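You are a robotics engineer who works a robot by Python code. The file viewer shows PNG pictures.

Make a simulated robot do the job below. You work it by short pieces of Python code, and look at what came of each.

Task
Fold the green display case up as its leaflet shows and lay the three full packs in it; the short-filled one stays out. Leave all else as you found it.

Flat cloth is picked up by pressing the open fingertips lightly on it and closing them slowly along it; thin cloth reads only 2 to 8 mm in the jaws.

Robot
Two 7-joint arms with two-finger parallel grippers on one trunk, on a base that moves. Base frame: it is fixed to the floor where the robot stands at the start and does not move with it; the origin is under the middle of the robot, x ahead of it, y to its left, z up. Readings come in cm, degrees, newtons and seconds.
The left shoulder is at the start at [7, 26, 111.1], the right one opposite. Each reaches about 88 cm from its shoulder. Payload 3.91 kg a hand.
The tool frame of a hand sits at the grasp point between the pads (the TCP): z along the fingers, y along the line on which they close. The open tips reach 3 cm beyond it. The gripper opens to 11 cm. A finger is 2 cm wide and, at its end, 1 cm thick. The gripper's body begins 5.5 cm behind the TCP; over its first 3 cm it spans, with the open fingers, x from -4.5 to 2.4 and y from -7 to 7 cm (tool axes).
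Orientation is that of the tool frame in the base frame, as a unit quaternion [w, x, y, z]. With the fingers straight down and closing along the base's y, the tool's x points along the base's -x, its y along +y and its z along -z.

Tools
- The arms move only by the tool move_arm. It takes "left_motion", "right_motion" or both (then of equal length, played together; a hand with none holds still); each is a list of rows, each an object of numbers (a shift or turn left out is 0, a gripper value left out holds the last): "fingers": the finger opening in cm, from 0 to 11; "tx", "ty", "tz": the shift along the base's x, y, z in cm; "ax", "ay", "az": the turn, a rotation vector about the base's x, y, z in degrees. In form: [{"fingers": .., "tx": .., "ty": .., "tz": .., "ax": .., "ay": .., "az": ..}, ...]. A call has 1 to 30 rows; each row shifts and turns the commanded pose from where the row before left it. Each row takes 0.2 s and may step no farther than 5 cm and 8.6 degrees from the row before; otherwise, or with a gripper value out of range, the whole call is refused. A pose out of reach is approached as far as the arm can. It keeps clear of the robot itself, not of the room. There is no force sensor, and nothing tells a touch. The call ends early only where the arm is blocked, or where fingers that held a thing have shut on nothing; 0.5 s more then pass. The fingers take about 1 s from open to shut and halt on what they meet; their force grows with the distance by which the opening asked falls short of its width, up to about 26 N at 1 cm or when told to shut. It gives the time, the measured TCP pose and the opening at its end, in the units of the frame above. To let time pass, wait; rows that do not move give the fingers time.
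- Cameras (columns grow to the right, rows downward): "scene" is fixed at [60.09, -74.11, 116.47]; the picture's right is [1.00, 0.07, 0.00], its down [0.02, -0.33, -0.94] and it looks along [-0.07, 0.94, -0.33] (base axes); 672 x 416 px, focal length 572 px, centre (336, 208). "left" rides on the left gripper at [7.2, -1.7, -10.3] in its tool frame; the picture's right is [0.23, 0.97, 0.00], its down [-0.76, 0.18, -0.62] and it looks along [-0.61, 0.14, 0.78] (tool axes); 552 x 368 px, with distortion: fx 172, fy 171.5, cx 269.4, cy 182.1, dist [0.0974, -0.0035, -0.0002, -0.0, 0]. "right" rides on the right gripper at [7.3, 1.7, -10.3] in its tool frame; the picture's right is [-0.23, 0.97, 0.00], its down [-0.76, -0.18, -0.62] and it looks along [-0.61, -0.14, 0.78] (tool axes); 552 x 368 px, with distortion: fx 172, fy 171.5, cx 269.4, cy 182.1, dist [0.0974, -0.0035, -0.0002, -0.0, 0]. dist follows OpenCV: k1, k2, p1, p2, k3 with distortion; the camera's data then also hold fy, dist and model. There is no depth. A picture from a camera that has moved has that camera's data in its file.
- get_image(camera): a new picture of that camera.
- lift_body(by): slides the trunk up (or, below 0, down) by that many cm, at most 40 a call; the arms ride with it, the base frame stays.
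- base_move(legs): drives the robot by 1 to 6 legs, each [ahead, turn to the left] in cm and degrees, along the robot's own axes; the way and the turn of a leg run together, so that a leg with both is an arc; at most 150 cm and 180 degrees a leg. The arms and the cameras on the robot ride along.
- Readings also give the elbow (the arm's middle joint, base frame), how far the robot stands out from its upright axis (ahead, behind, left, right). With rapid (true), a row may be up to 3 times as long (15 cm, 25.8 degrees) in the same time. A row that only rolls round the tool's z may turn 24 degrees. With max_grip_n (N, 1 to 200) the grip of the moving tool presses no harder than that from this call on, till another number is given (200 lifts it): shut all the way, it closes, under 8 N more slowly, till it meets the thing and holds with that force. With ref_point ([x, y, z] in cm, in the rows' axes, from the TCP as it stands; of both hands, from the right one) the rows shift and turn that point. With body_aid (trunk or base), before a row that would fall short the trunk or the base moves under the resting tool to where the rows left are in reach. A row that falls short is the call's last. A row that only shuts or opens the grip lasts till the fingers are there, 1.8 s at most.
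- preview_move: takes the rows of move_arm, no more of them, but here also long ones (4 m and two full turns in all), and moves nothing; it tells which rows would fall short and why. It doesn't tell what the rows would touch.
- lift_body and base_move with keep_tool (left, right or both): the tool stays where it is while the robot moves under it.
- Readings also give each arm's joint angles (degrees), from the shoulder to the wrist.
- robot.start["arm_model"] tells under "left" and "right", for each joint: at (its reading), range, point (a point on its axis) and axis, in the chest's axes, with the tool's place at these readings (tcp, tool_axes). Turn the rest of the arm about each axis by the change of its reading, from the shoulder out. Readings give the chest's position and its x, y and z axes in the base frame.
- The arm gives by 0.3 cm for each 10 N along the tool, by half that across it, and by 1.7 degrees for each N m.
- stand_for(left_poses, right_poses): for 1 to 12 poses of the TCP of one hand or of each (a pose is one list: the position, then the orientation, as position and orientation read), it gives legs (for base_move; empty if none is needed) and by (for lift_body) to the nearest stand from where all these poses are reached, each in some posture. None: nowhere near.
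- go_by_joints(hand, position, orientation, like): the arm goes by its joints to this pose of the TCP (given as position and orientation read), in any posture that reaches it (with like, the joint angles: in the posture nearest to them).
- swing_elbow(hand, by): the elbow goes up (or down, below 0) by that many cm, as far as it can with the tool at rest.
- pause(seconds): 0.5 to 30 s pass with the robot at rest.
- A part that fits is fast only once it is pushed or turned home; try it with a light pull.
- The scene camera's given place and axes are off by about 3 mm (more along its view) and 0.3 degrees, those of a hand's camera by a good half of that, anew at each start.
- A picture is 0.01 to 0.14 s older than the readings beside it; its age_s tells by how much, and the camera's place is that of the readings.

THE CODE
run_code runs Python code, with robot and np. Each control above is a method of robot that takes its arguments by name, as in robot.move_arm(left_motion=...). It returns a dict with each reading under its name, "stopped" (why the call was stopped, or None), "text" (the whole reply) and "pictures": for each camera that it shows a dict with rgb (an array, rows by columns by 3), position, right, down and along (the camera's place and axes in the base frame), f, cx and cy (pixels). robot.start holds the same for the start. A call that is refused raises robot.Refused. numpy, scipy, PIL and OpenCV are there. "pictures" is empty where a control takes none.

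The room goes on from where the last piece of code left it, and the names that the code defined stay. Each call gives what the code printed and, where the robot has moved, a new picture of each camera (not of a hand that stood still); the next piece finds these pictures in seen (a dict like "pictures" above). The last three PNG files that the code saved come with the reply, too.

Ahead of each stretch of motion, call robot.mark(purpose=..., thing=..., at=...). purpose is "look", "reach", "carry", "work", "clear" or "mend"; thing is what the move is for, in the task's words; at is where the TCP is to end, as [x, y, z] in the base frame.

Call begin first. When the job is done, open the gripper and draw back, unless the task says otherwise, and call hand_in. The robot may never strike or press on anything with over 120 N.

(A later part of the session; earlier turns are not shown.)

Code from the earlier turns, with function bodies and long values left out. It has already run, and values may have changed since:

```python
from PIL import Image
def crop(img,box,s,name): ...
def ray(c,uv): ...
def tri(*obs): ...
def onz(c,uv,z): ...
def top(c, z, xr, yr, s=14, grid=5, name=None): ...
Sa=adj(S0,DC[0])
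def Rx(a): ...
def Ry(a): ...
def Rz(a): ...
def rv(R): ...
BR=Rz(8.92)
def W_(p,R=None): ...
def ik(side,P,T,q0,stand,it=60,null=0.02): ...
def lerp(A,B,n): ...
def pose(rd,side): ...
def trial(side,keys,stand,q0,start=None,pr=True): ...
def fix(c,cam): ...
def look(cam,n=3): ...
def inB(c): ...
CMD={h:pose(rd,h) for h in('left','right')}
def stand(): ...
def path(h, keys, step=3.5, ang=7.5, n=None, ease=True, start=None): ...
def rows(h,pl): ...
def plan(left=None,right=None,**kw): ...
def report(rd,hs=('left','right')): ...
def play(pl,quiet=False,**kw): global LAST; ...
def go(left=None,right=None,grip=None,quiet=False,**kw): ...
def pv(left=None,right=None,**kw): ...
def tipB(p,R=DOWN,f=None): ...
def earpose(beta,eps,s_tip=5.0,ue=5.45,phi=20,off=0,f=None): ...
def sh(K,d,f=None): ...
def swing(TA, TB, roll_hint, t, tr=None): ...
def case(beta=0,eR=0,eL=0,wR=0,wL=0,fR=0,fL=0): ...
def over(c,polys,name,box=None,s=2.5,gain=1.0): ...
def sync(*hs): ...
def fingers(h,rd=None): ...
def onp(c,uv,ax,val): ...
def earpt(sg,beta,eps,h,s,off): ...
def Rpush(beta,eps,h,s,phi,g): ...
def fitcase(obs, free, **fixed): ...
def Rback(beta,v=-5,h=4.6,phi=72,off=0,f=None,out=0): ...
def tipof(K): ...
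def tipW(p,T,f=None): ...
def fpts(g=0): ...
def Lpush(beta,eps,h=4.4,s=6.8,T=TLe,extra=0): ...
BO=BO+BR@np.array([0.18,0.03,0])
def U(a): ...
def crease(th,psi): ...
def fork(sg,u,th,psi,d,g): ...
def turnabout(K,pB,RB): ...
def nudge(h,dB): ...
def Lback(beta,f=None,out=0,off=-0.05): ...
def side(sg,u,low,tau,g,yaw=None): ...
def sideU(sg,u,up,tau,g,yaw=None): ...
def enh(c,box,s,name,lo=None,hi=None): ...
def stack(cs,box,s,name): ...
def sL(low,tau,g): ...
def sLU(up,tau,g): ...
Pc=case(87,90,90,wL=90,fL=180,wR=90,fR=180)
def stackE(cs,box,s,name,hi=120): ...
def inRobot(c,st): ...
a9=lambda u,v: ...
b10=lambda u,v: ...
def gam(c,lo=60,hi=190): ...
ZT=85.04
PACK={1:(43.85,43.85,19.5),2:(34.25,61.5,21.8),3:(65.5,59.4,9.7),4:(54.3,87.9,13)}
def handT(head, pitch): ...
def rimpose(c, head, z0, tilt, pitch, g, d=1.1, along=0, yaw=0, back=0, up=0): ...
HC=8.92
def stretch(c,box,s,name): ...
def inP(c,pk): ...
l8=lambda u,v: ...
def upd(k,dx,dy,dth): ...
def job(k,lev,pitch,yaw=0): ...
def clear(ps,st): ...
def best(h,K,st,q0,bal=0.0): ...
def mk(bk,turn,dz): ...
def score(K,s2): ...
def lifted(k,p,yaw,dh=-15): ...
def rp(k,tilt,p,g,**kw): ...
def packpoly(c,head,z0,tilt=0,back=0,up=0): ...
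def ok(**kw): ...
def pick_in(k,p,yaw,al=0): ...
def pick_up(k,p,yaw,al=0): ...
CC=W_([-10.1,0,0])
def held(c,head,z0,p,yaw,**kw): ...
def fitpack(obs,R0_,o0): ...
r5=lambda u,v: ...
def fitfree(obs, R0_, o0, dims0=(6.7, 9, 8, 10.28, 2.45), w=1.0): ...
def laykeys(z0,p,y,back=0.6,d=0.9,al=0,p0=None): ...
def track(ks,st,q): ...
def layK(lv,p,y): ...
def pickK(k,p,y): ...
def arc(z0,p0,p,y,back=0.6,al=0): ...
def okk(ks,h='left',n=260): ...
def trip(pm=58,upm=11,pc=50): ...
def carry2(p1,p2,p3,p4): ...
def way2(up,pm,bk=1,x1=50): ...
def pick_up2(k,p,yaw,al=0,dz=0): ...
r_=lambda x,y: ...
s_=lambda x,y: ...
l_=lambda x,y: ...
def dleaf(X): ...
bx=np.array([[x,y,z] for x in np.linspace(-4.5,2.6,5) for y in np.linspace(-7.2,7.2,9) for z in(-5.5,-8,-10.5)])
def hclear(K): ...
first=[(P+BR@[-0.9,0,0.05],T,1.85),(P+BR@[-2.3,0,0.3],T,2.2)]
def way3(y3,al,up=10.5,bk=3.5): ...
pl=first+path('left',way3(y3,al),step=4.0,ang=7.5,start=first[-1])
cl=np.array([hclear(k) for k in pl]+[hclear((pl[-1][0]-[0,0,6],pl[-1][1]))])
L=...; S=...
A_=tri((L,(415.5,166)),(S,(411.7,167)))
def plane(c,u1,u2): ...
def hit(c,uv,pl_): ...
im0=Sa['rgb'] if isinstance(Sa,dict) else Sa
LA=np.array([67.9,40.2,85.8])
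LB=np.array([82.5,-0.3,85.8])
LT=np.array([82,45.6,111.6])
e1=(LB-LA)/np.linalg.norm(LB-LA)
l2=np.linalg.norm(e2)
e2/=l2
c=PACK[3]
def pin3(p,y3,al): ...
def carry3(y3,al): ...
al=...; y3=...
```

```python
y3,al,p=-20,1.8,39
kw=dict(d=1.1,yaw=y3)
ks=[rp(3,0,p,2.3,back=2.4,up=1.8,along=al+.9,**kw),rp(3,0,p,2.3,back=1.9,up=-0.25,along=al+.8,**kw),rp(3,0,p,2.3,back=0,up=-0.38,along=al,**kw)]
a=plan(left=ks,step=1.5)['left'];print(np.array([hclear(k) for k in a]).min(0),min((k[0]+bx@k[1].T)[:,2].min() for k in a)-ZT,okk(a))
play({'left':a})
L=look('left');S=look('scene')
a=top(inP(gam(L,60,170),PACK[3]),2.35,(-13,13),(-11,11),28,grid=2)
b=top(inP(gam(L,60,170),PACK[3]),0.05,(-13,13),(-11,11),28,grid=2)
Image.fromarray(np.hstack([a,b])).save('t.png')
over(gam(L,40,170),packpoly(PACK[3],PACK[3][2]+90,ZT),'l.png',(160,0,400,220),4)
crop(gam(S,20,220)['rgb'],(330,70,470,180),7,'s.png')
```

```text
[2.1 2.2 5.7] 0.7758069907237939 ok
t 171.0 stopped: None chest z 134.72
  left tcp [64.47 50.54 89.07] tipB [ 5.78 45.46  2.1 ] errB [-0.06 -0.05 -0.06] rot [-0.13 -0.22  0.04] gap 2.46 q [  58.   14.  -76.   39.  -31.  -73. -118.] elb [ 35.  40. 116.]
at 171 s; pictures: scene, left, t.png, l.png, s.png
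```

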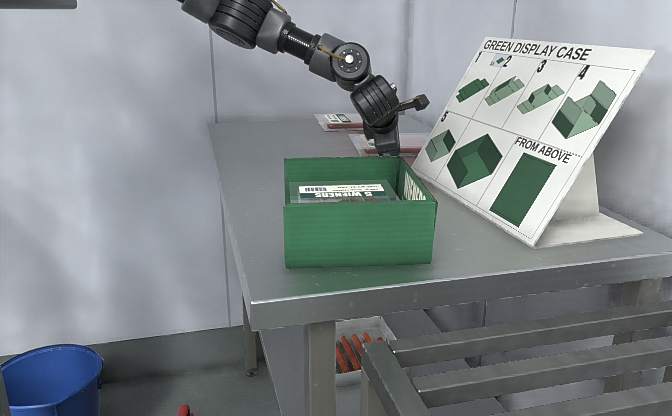

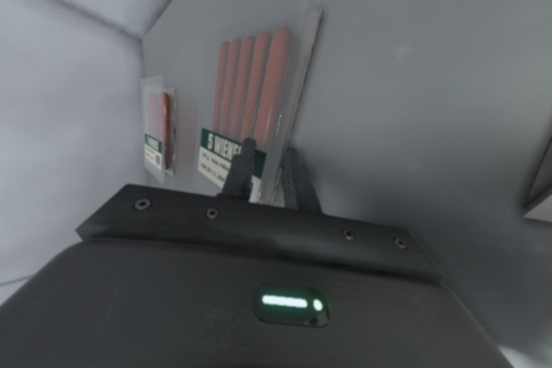

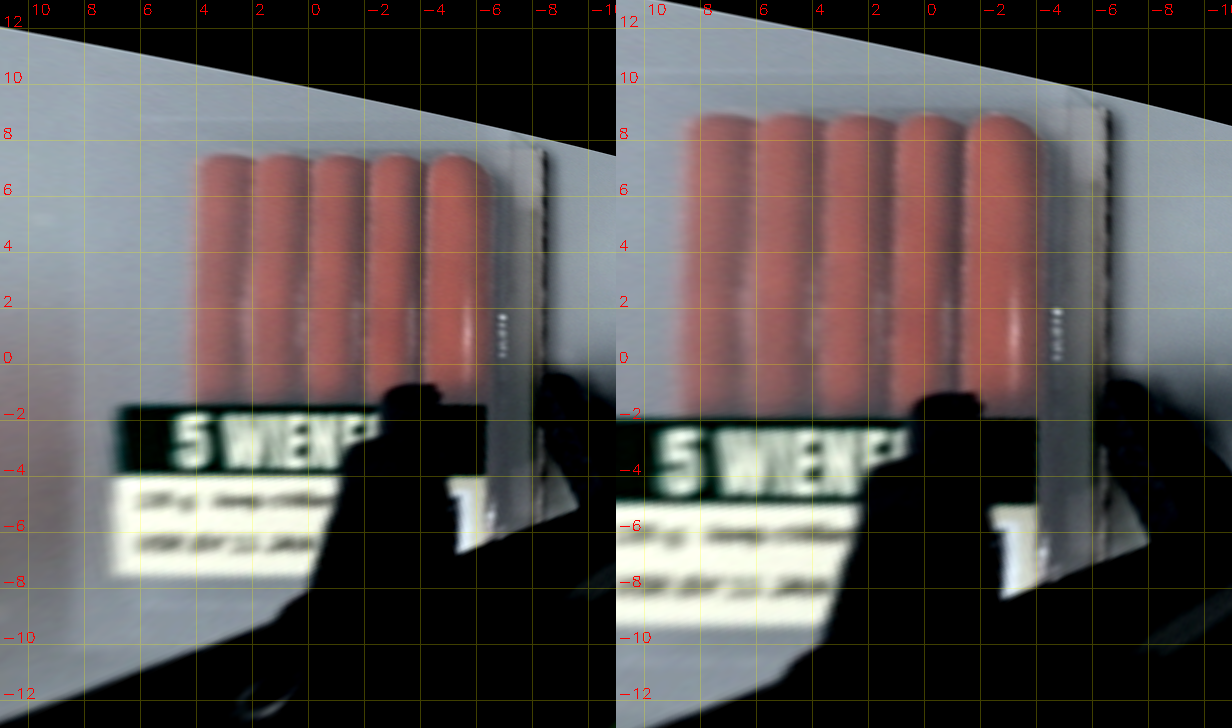

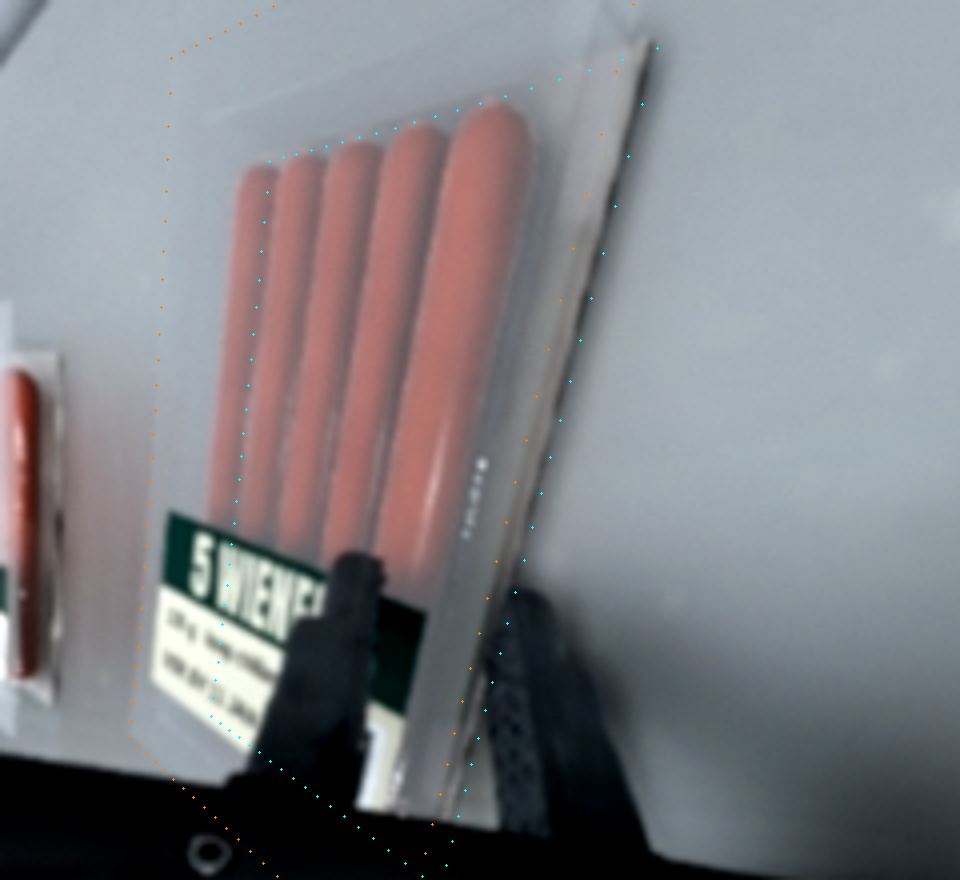

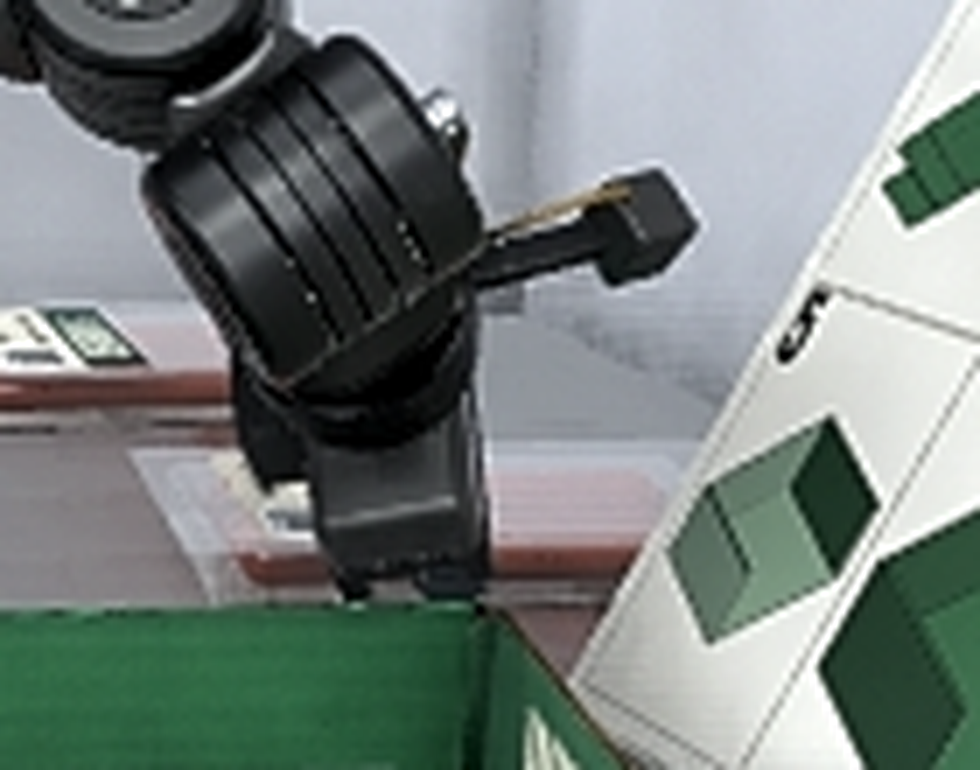

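```python
upd(3,0.1,0.1,-0.2);c=PACK[3];al=1.9
pu=pick_up2(3,p,y3,al,dz=0.2)
cr=path('left',carry3(y3,al),step=2.5,ang=6,start=pu[-1])
res=okk(pu+cr[1::2]);print(res,np.array([hclear(k) for k in pu]).min(0),min((k[0]+bx@k[1].T)[:,2].min() for k in pu)-ZT)
if res=='ok':
    robot.mark(purpose='carry',thing='third full pack',at=[float(x) for x in rimpose(CC,HC,ZT+4.9,0,33,.8,yaw=y3,along=al)[0]])
    play({'left':pu})
    L=look('left');S=look('scene');L3=L
    over(gam(L,40,170),packpoly(PACK[3],PACK[3][2]+90,ZT,p),'l.png',(160,0,400,220),4)
    over(gam(S,20,220),packpoly(PACK[3],PACK[3][2]+90,ZT,p),'s.png',(330,60,470,170),7)
```

```text
3 (np.float64(65.55644800201765), np.float64(59.66327480522871), 9.5)
ok [2.1 2.1 5.6] 0.5580972372373338
t 173.9 stopped: None chest z 134.72
  left tcp [63.76 54.88 97.17] tipB [ 5.74 49.88 10.22] errB [-0.04 -0.07 -0.05] rot [ 0.4  -0.01  0.19] gap 0.25 q [  60.   23.  -65.   54.  -45.  -81. -115.] elb [ 33.  46. 118.]
at 174 s; pictures: scene, left, l.png, s.png
```

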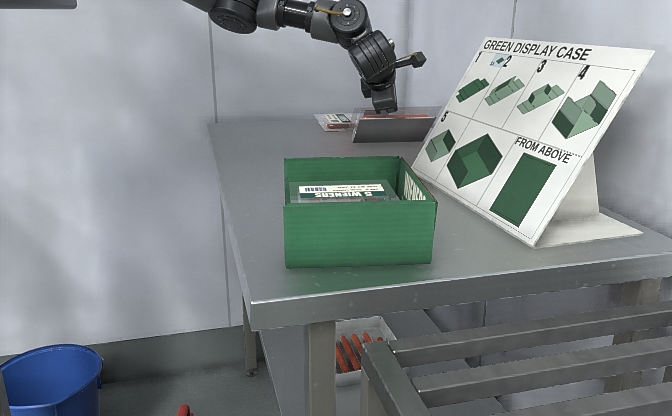

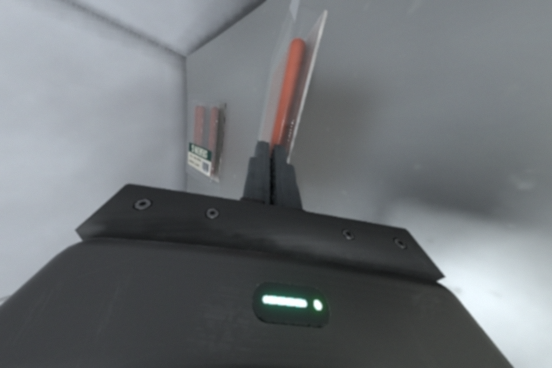

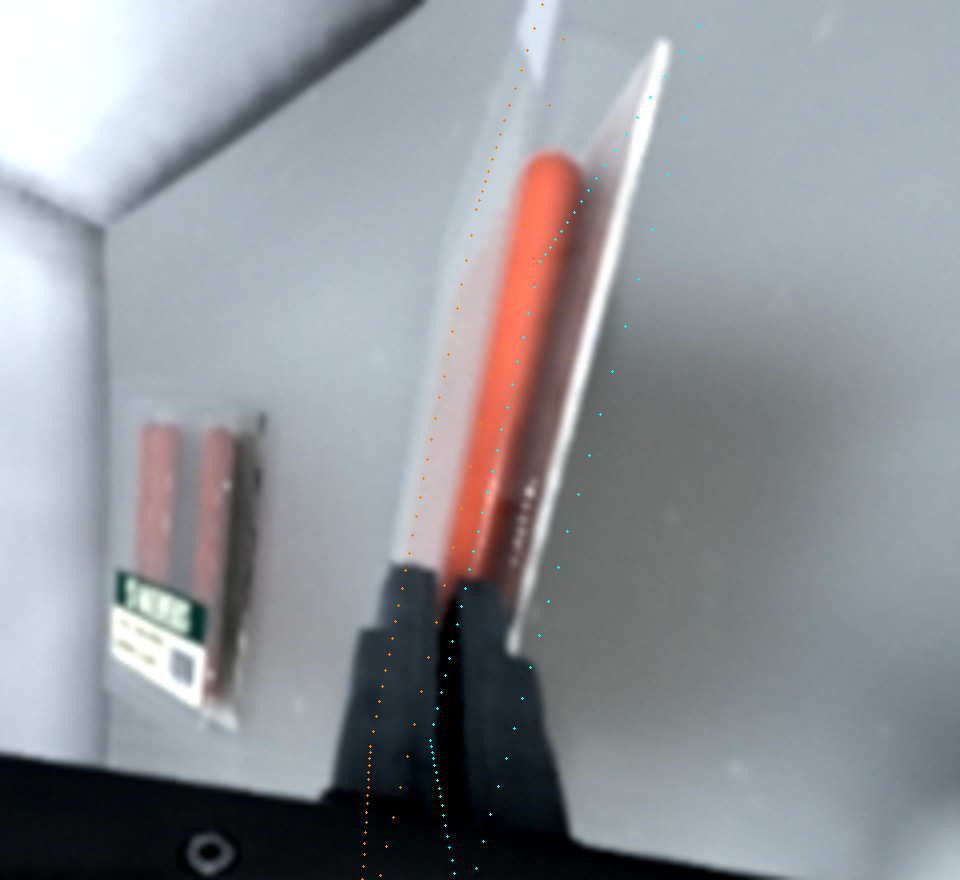

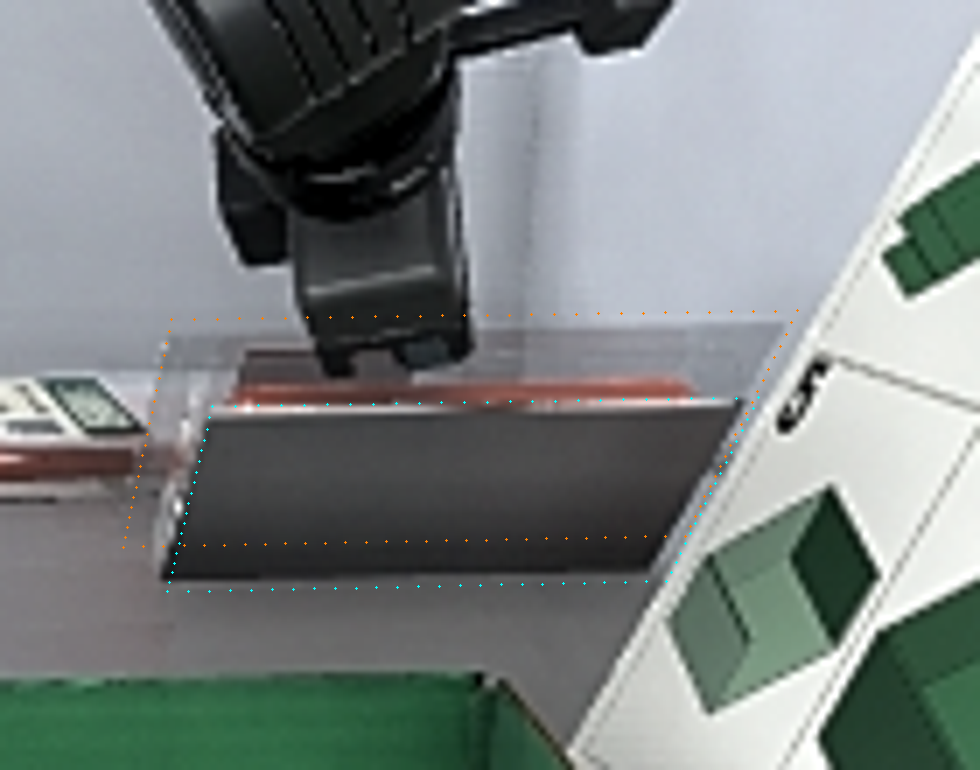

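```python
P,T=CMD['left'];pp_=packpoly(c,c[2]+90,ZT,p);X=np.vstack([np.linspace(a,b,6) for v in pp_.values() for a,b in zip(v,np.roll(v,-1,0))])@BR.T+BO
Xt=(X-P)@T
cr=path('left',carry3(y3,al),step=2.5,ang=6)
dl=[dleaf(k[0]+Xt@k[1].T).min() for k in cr]
def overcase(k):
    B_=(k[0]+Xt@k[1].T-BO)@BR;m=(B_[:,1]<14)&(B_[:,0]<2.5);return B_[m,2].min() if m.any() else 99
oc=[overcase(k) for k in cr];res=okk(cr[1::2]);print(len(cr),np.round(dl,1),np.round(oc,1),res)
if min(dl)>3 and min(oc)>10 and res=='ok':
    play({'left':cr})
    L=look('left');R=look('right');S=look('scene')
    crop(gam(R,40,200)['rgb'],(0,0,240,150),5,'r.png')
    crop(gam(L,40,220)['rgb'],(240,0,400,180),6,'l.png')
    crop(S['rgb'],(300,60,450,210),7,'s.png')
```

```text
27 [15.  14.9 14.5 14.3 13.9 13.3 12.8 12.6 12.5 12.1 11.1  9.3  7.2  5.7  6.1  6.9  7.9  8.8  9.8 11.  12.2 13.5 14.9 16.3 16.2 16.1 16.1] [99.  99.  99.  99.  99.  99.  99.  99.  99.  99.  99.  99.  99.  99.  99.  99.  99.  19.5 13.4 11.4 11.4 11.3 11.2 11.1 10.9 10.7 10.6] ok
t 181.4 stopped: None chest z 134.83
  left tcp [ 52.49   7.43 109.21] tipB [-11.82   1.51  21.96] errB [-0.05  0.02 -0.17] rot [-0.1   0.11  0.29] gap 0.25 q [ 103.    0. -118.  120.  -52.  -48.  -80.] elb [ 41.  33. 142.]
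at 181 s; pictures: scene, left, r.png, l.png, s.png
```

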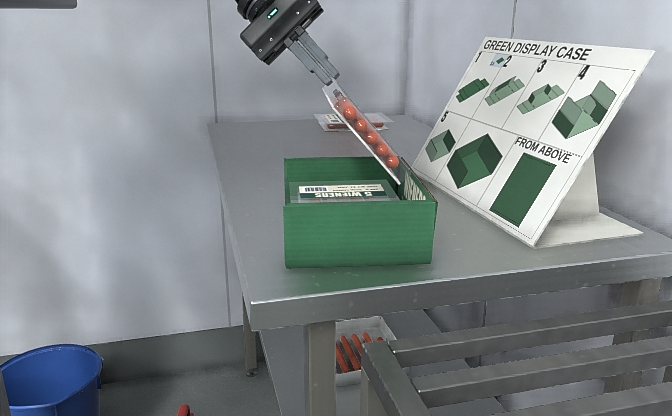

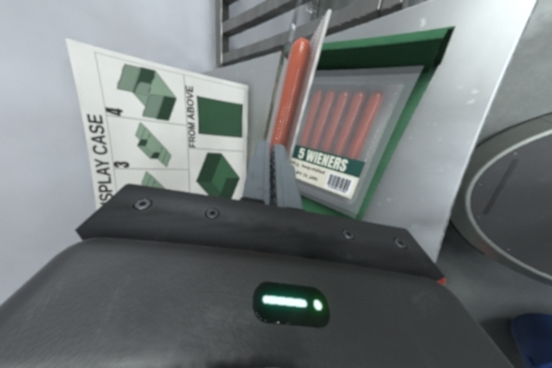

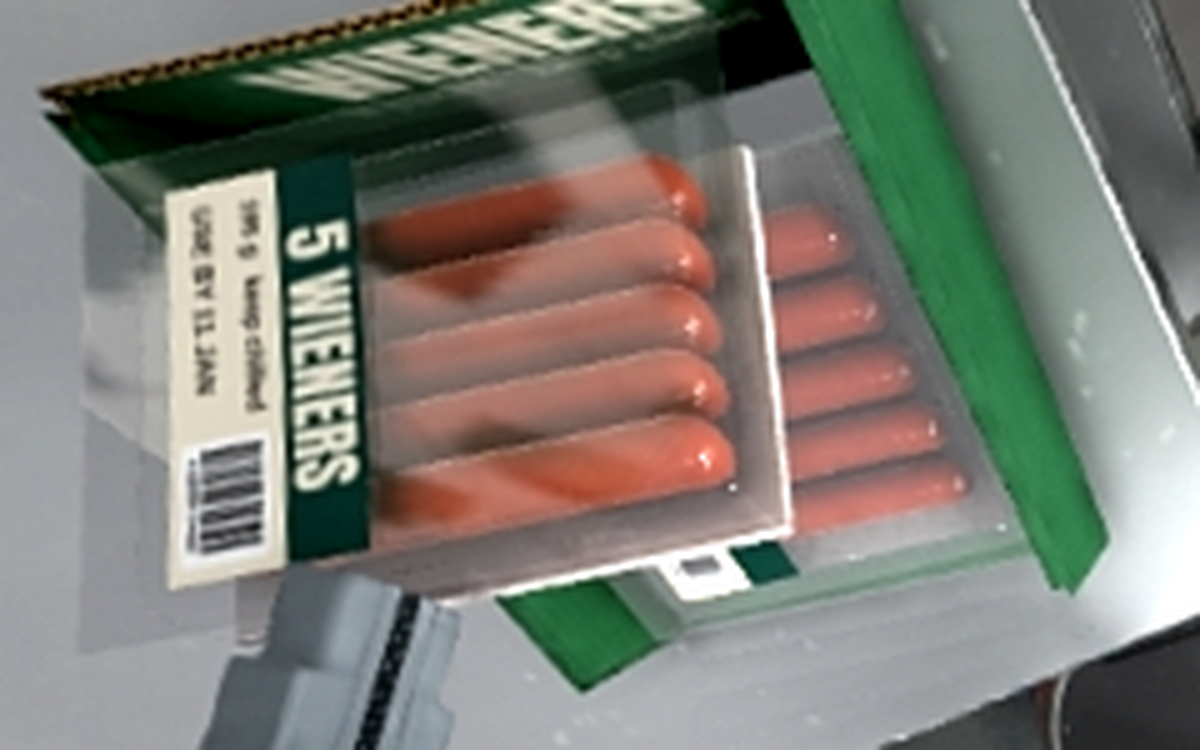

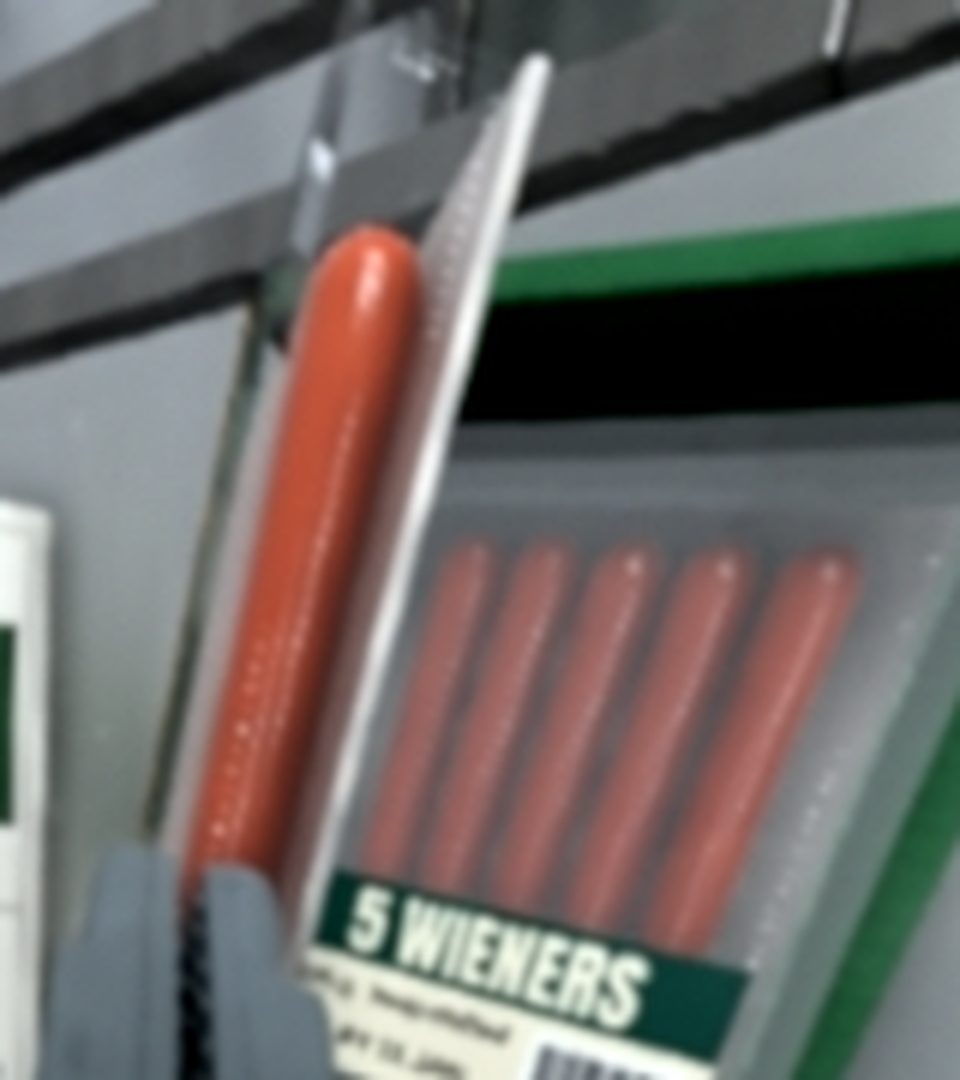

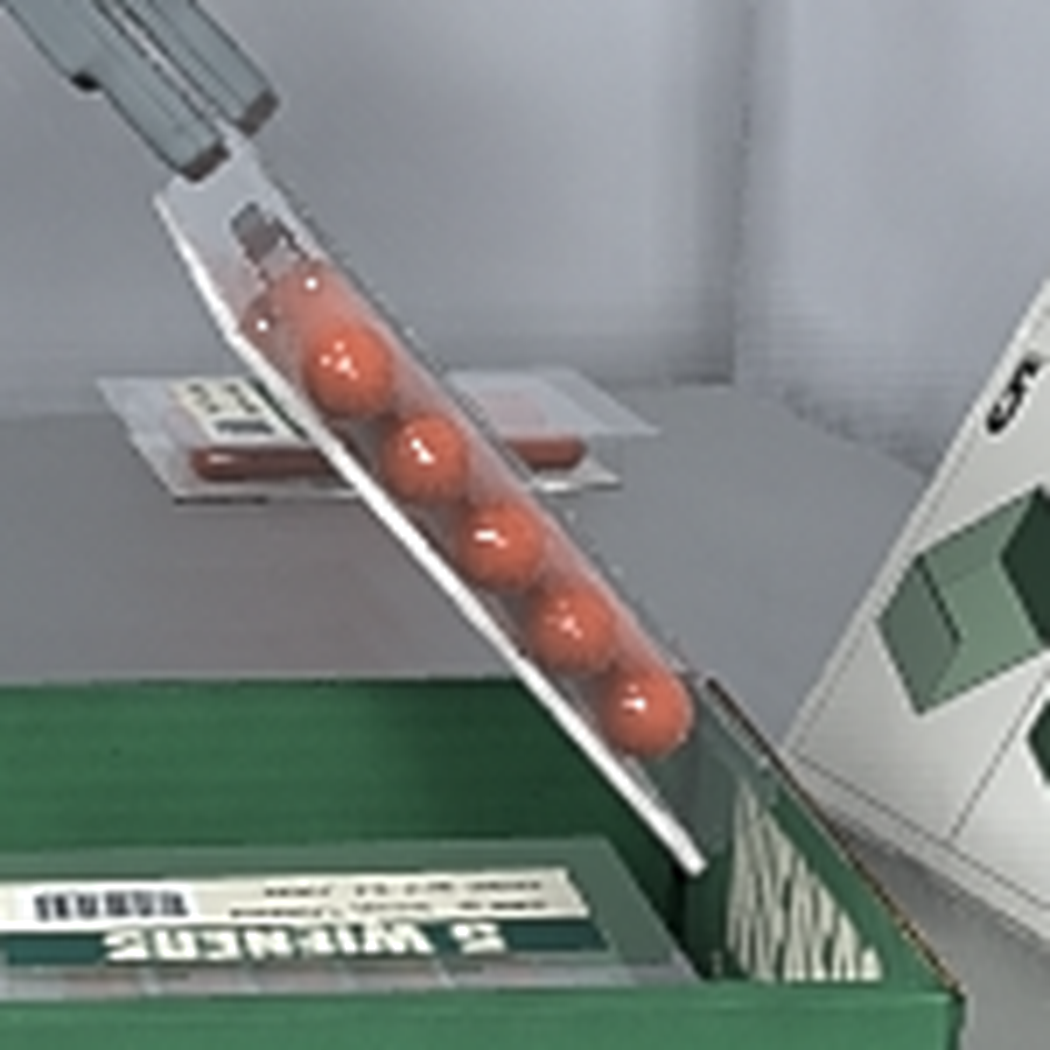

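```python
obs=[(R,('b',1,-1),r_(752,148)),(S,('b',1,-1),s_(696,875)),(R,('b',-1,-1),r_(795,535)),(S,('b',-1,-1),s_(227,338)),(L,('b',-1,-1),l_(552,58)),
(R,('r',1,-1),r_(718,35)),(R,('r',1,1),r_(82,172)),(R,('r',-1,1),r_(76,655)),(R,('b',-1,1),r_(240,640)),(S,('b',-1,1),s_(155,202))]
o,Q,d=fitfree(obs,Ry(48),np.array([-8.5,0,16]),dims0=(6.6,9.1,7.9,10.3,2.3),w=3)
z0=ZT+5.0
for yy in (-19,-20):
  for p0,pe in ((39,31),(40,34)):
    k0=held(CC,HC,z0,p0,yy,back=.4,along=al)
    a=path('left',[k0],step=1.8,ang=4);b=path('left',arc(z0,p0,pe,yy,back=0.4,al=al),step=1.1,ang=3,start=k0)
    print(yy,p0,pe,okk(a+b+[sh(b[-1],[-2.5,0,.3]),sh(b[-1],[-5,1,4])],n=140))
```

```text
res [-0.   1.   0.4 -0.2  0.   0.5 -0.6  0.6 -0.2  0.   0.3 -1.3  0.2  0.5  0.4 -0.6 -0.5  1.   1.  -0.3  0.3 -0.1 -0.3 -0.1 -0.4] dims [ 6.69  9.07  7.81 10.27  2.15]
x axis [ 0.66  0.   -0.75] y axis [0.01 1.   0.01] tilt 48.33305731860807
b 1 [array([-3.83,  9.37,  9.95]), array([-3.91,  0.3 ,  9.87]), array([-4.  , -8.77,  9.79])]
b -1 [array([-12.72,   9.36,  19.94]), array([-12.8 ,   0.29,  19.86]), array([-12.89,  -8.77,  19.78])]
r 1 [array([-1.46, 10.54, 10.55]), array([-1.56,  0.27, 10.46]), array([-1.66, -9.99, 10.37])]
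r -1 [array([-11.85,  10.53,  22.23]), array([-11.95,   0.27,  22.14]), array([-12.05, -10.  ,  22.04])]
-19 39 31 ok
-19 40 34 ok
-20 39 31 ok
-20 40 34 ok
at 181 s; pictures: scene
```

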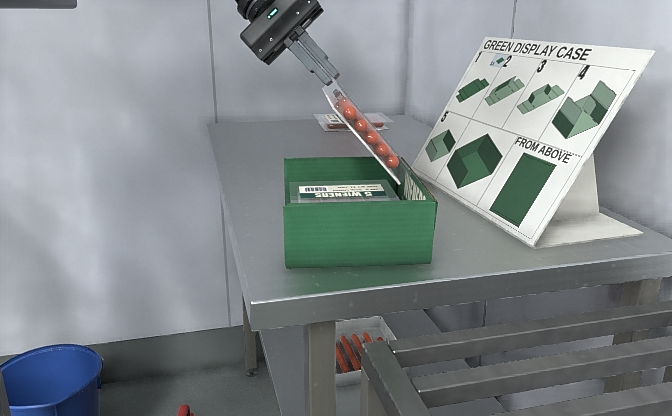

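```python
z0=ZT+4.95;yy=-20;p0,pe=39,31;a3=al-0.15
k0=held(CC,HC,z0,p0,yy,back=.65,along=a3,up=0.15)
a=path('left',[k0],step=1.6,ang=4);b=path('left',arc(z0,p0,pe,yy,back=0.65,al=a3),step=1.1,ang=3,start=k0)
rd=play({'left':a+b})
if 0.4<rd['left_finger_gap']<1.3:
    robot.mark(purpose='clear',thing='third full pack',at=[float(x) for x in CMD['left'][0]+BR@[-2.5,0,0.3]])
    go(left=[(CMD['left'][0],CMD['left'][1],min(rd['left_finger_gap']+1.05,2.0))],n=2)
S=look('scene');L=look('left');R=look('right')
top(inB(gam(R,30,200)),7.05,(-22,3),(-14,14),30,grid=2,name='r.png');crop(gam(L,20,220)['rgb'],(160,0,460,220),3.5,'l.png');crop(S['rgb'],(200,110,460,290),4,'s.png')
```

```text
t 185.5 stopped: None chest z 134.72
  left tcp [46.3   6.3  93.78] tipB [-17.59   1.34   7.19] errB [-0.02  0.01  0.16] rot [-0.22 -1.02 -0.15] gap 0.54 q [  77.  -13. -138.  110.  -55.  -88.  -73.] elb [ 41.  25. 124.]
t 186.3 stopped: None chest z 134.81
  left tcp [46.3   6.34 93.57] tipB [-17.6    1.39   6.94] errB [-0.02  0.05 -0.05] rot [ 0.06 -0.29 -0.07] gap 1.57 q [  78.  -13. -139.  110.  -55.  -87.  -72.] elb [ 41.  25. 125.]
at 186 s; pictures: scene, left, r.png, l.png, s.png
```

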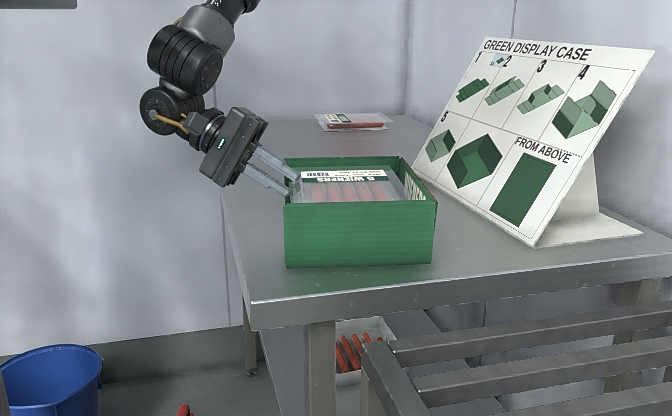

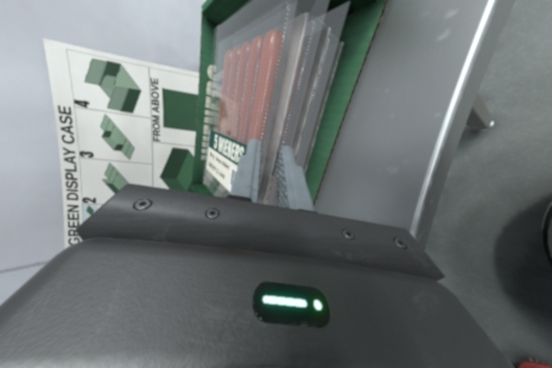

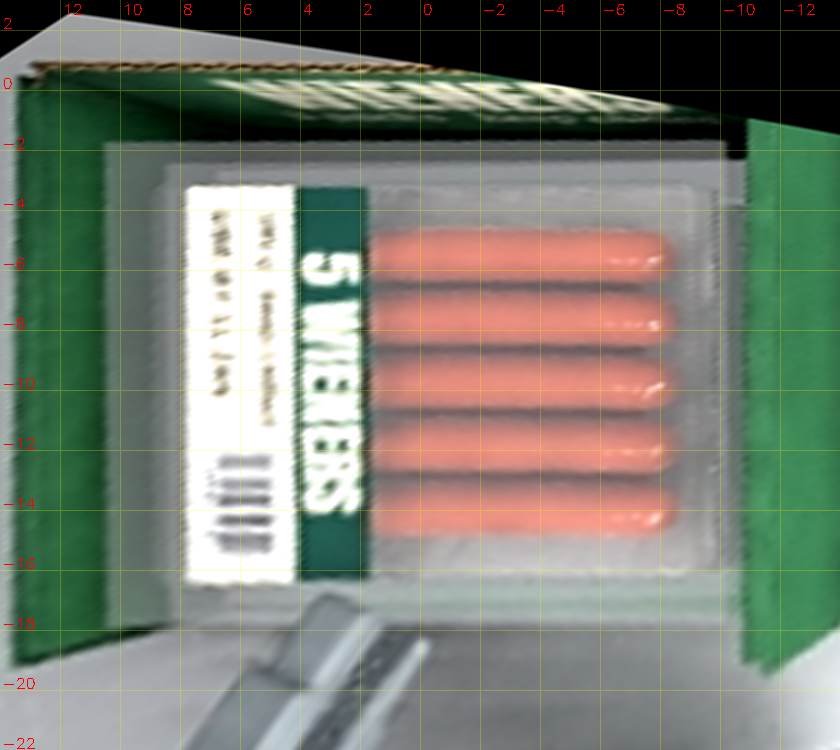

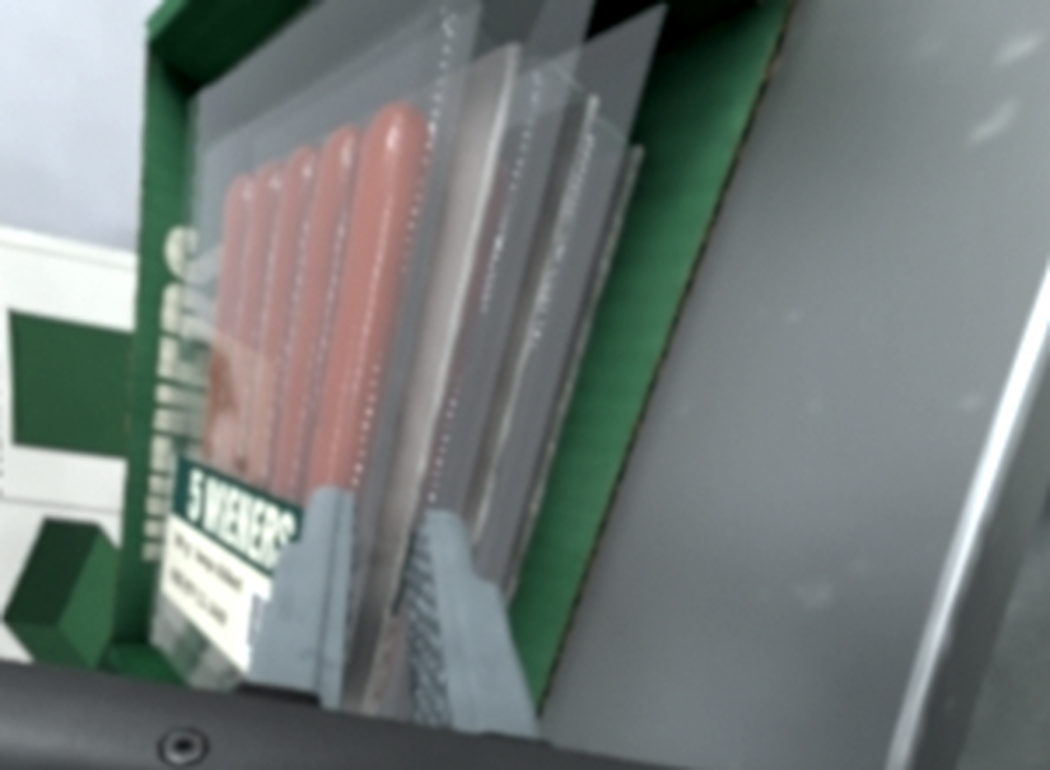

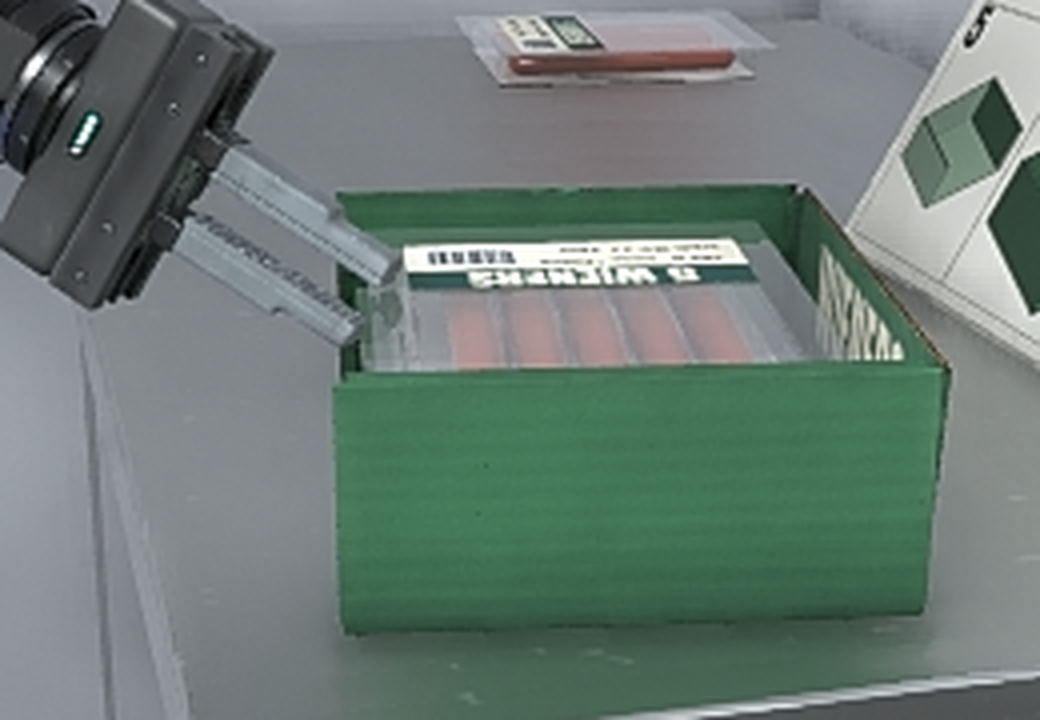

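```python
P,T=CMD['left']
first=[(P+BR@[-0.9,0,0.05],T,1.6),(P+BR@[-2.4,0,0.3],T,2.0)]
opts={}
for pm,bk,up,al_ in ((50,4,24,6),(55,4,24,6),(60,3,24,8),(45,4,22,8),(55,0,25,6)):
    K=rimpose(CC,HC,ZT,0,pm,6,yaw=-20,back=bk,up=up,along=al_)
    pl=first+path('left',[K],step=3.5,ang=6,start=first[-1]);opts[(pm,bk,up,al_)]=pl
    print((pm,bk,up,al_),K[0],len(pl),okk(pl,n=120))
```

```text
(50, 4, 24, 6) [ 44.73  10.38 114.79] 11 row 7, 8, 9, 10, 11 (row 7: joint 7 at its end (1 is at the shoulder); short by 1.9 cm and 2.0 degrees; another posture 
(55, 4, 24, 6) [ 45.01  10.42 114.67] 11 row 7, 8, 9, 10, 11 (row 7: joint 7 at its end (1 is at the shoulder); short by 2.8 cm and 3.0 degrees; another posture 
(60, 3, 24, 8) [ 45.96  12.6  114.54] 11 row 6, 7, 8, 9, 10, 11 (row 6: joint 7 at its end (1 is at the shoulder); short by 0.5 cm and 1.0 degrees; another postu
(45, 4, 22, 8) [ 44.13  12.31 112.87] 10 row 7, 8, 9, 10 (row 7: joint 7 at its end (1 is at the shoulder); short by 1.9 cm and 1.0 degrees; another posture of t
(55, 0, 25, 6) [ 48.96  11.04 115.67] 11 row 7, 8, 9, 10, 11 (row 7: joint 7 at its end (1 is at the shoulder); short by 3.0 cm and 3.0 degrees; another posture
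at 186 s; pictures: scene
```

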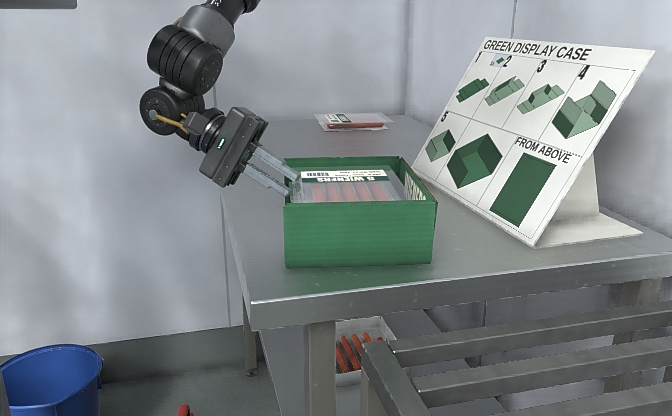

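```python
for pm,bk,up,al_,yw in ((60,2,24,4,-5),(70,2,24,4,0),(75,3,22,6,0),(65,0,24,2,-10),(50,-2,24,2,-10),(35,12,14,10,-25),(30,14,12,12,-30)):
    K=rimpose(CC,HC,ZT,0,pm,6,yaw=yw,back=bk,up=up,along=al_)
    pl=first+path('left',[K],step=3.5,ang=6.5,start=first[-1]);opts[(pm,bk,up,al_,yw)]=pl
    print((pm,bk,up,al_,yw),K[0],len(pl),okk(pl,n=120))
```

```text
(60, 2, 24, 4, -5) [ 47.59   8.31 114.63] 11 row 6, 7, 8, 9, 10, 11 (row 6: joint 7 at its end (1 is at the shoulder); short by 0.4 cm and 1.0 degrees; another postu
(70, 2, 24, 4, 0) [ 48.13   8.23 114.3 ] 12 row 6, 7, 8, 9, 10, 11, 12 (row 6: joint 7 at its end (1 is at the shoulder); short by 0.4 cm and 1.0 degrees; another p
(75, 3, 22, 6, 0) [ 47.06  10.09 112.1 ] 12 row 6, 7, 8, 9, 10, 11, 12 (row 6: joint 7 at its end (1 is at the shoulder); short by 0.6 cm and 1.0 degrees; another p
(65, 0, 24, 2, -10) [ 50.12   6.85 114.45] 11 row 6, 7, 8, 9, 10, 11 (row 6: joint 7 at its end (1 is at the shoulder); short by 0.5 cm and 1.0 degrees; another postu
(50, -2, 24, 2, -10) [ 51.27   7.03 114.85] 11 row 7, 8, 9, 10, 11 (row 7: joint 7 at its end (1 is at the shoulder); short by 1.0 cm and 1.0 degrees; another posture 
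(35, 12, 14, 10, -25) [ 35.35  13.11 104.94] 9 row 8, 9 (row 8: joint 4 at its end (1 is at the shoulder); short by 0.9 cm and 0.0 degrees; the last pose is in reach w
(30, 14, 12, 12, -30) [ 32.81  14.89 102.91] 10 row 9, 10 (row 9: joint 4, 6 at its end (1 is at the shoulder); short by 0.6 cm and 0.0 degrees; the last pose is in rea
at 186 s; pictures: scene
```

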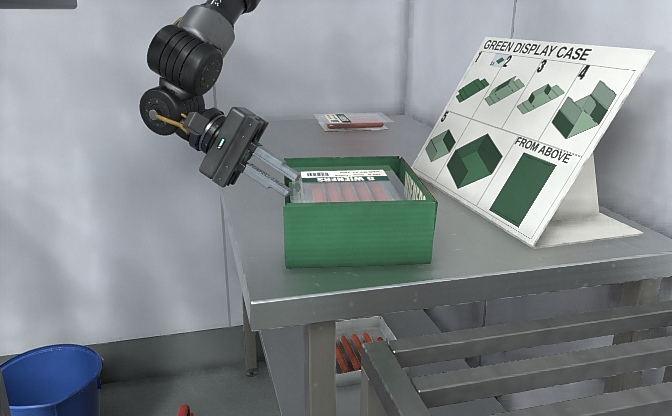

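```python
for key in ((31,4,22,6,-20,0),(35,4,22,8,-10,0),(35,4,22,10,0,10),(40,4,22,14,-10,25),(45,4,22,16,-10,40),(30,6,20,14,-10,15),(30,8,16,8,-20,0)):
    pm,bk,up,al_,yw,hd=key
    K=rimpose(CC,HC,ZT,0,pm,6,yaw=yw,back=bk,up=up,along=al_);K=(K[0],Rz(hd)@K[1],6)
    pl=first+path('left',[K],step=3.5,ang=6.5,start=first[-1]);opts[key]=pl
    print(key,K[0],len(pl),okk(pl,n=120))
```

```text
(31, 4, 22, 6, -20, 0) [ 43.61  10.2  112.98] 10 ok
(35, 4, 22, 8, -10, 0) [ 43.52  11.89 113.02] 11 ok
(35, 4, 22, 10, 0, 10) [ 43.24  13.54 113.04] 11 row 8, 9, 10, 11 (row 8: joint 6 at its end (1 is at the shoulder); short by 0.6 cm and 1.0 degrees; the last pose is in
(40, 4, 22, 14, -10, 25) [ 42.89  17.87 112.99] 11 row 9, 10, 11 (row 9: joint 6, 7 at its end (1 is at the shoulder); short by 3.0 cm and 5.0 degrees; the last pose is in
(45, 4, 22, 16, -10, 40) [ 42.88  19.89 112.93] 13 row 9, 10, 11, 12, 13 (row 9: joint 6 at its end (1 is at the shoulder); short by 1.7 cm and 4.0 degrees; the last pose 
(30, 6, 20, 14, -10, 15) [ 40.31  17.46 111.02] 11 row 10, 11 (row 10: joint 4, 6 at its end (1 is at the shoulder); short by 1.4 cm and 1.0 degrees; the last pose is in r
(30, 8, 16, 8, -20, 0) [ 39.29  11.55 106.98] 9 ok
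at 186 s; pictures: scene
```

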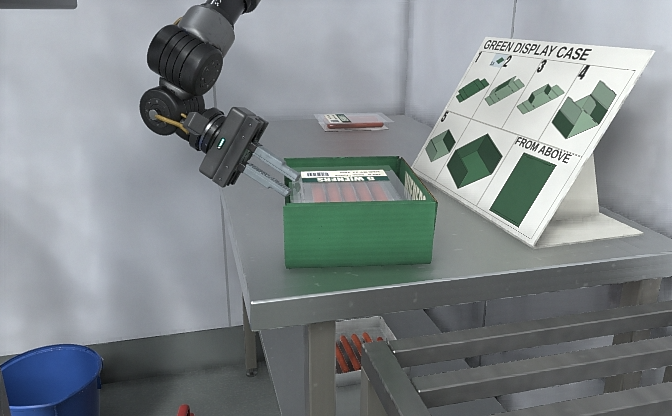

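```python
pl=opts[(31,4,22,6,-20,0)]
robot.mark(purpose='clear',thing='third full pack',at=[float(x) for x in pl[-1][0]])
play({'left':pl})
S=look('scene');L=look('left');R=look('right')
im0=Sa['rgb'] if isinstance(Sa,dict) else Sa
Image.fromarray(np.vstack([im0,S['rgb']])).resize((1008,1248),Image.BICUBIC).save('cmp.png')
over(R,Pc,'r.png',(0,0,280,160),4.5)
crop(gam(L,15,210)['rgb'],(240,0,480,240),4.5,'l.png')
```

```text
t 189.4 stopped: None chest z 134.85
  left tcp [ 43.53  10.21 112.98] tipB [-19.75   5.64  26.34] errB [-0.08  0.02 -0.  ] rot [-0.1  -0.02 -0.02] gap 6.04 q [  73.   19. -108.  142.    8.  -97. -172.] elb [ 36.  44. 123.]
at 189 s; pictures: scene, left, cmp.png, r.png, l.png
```

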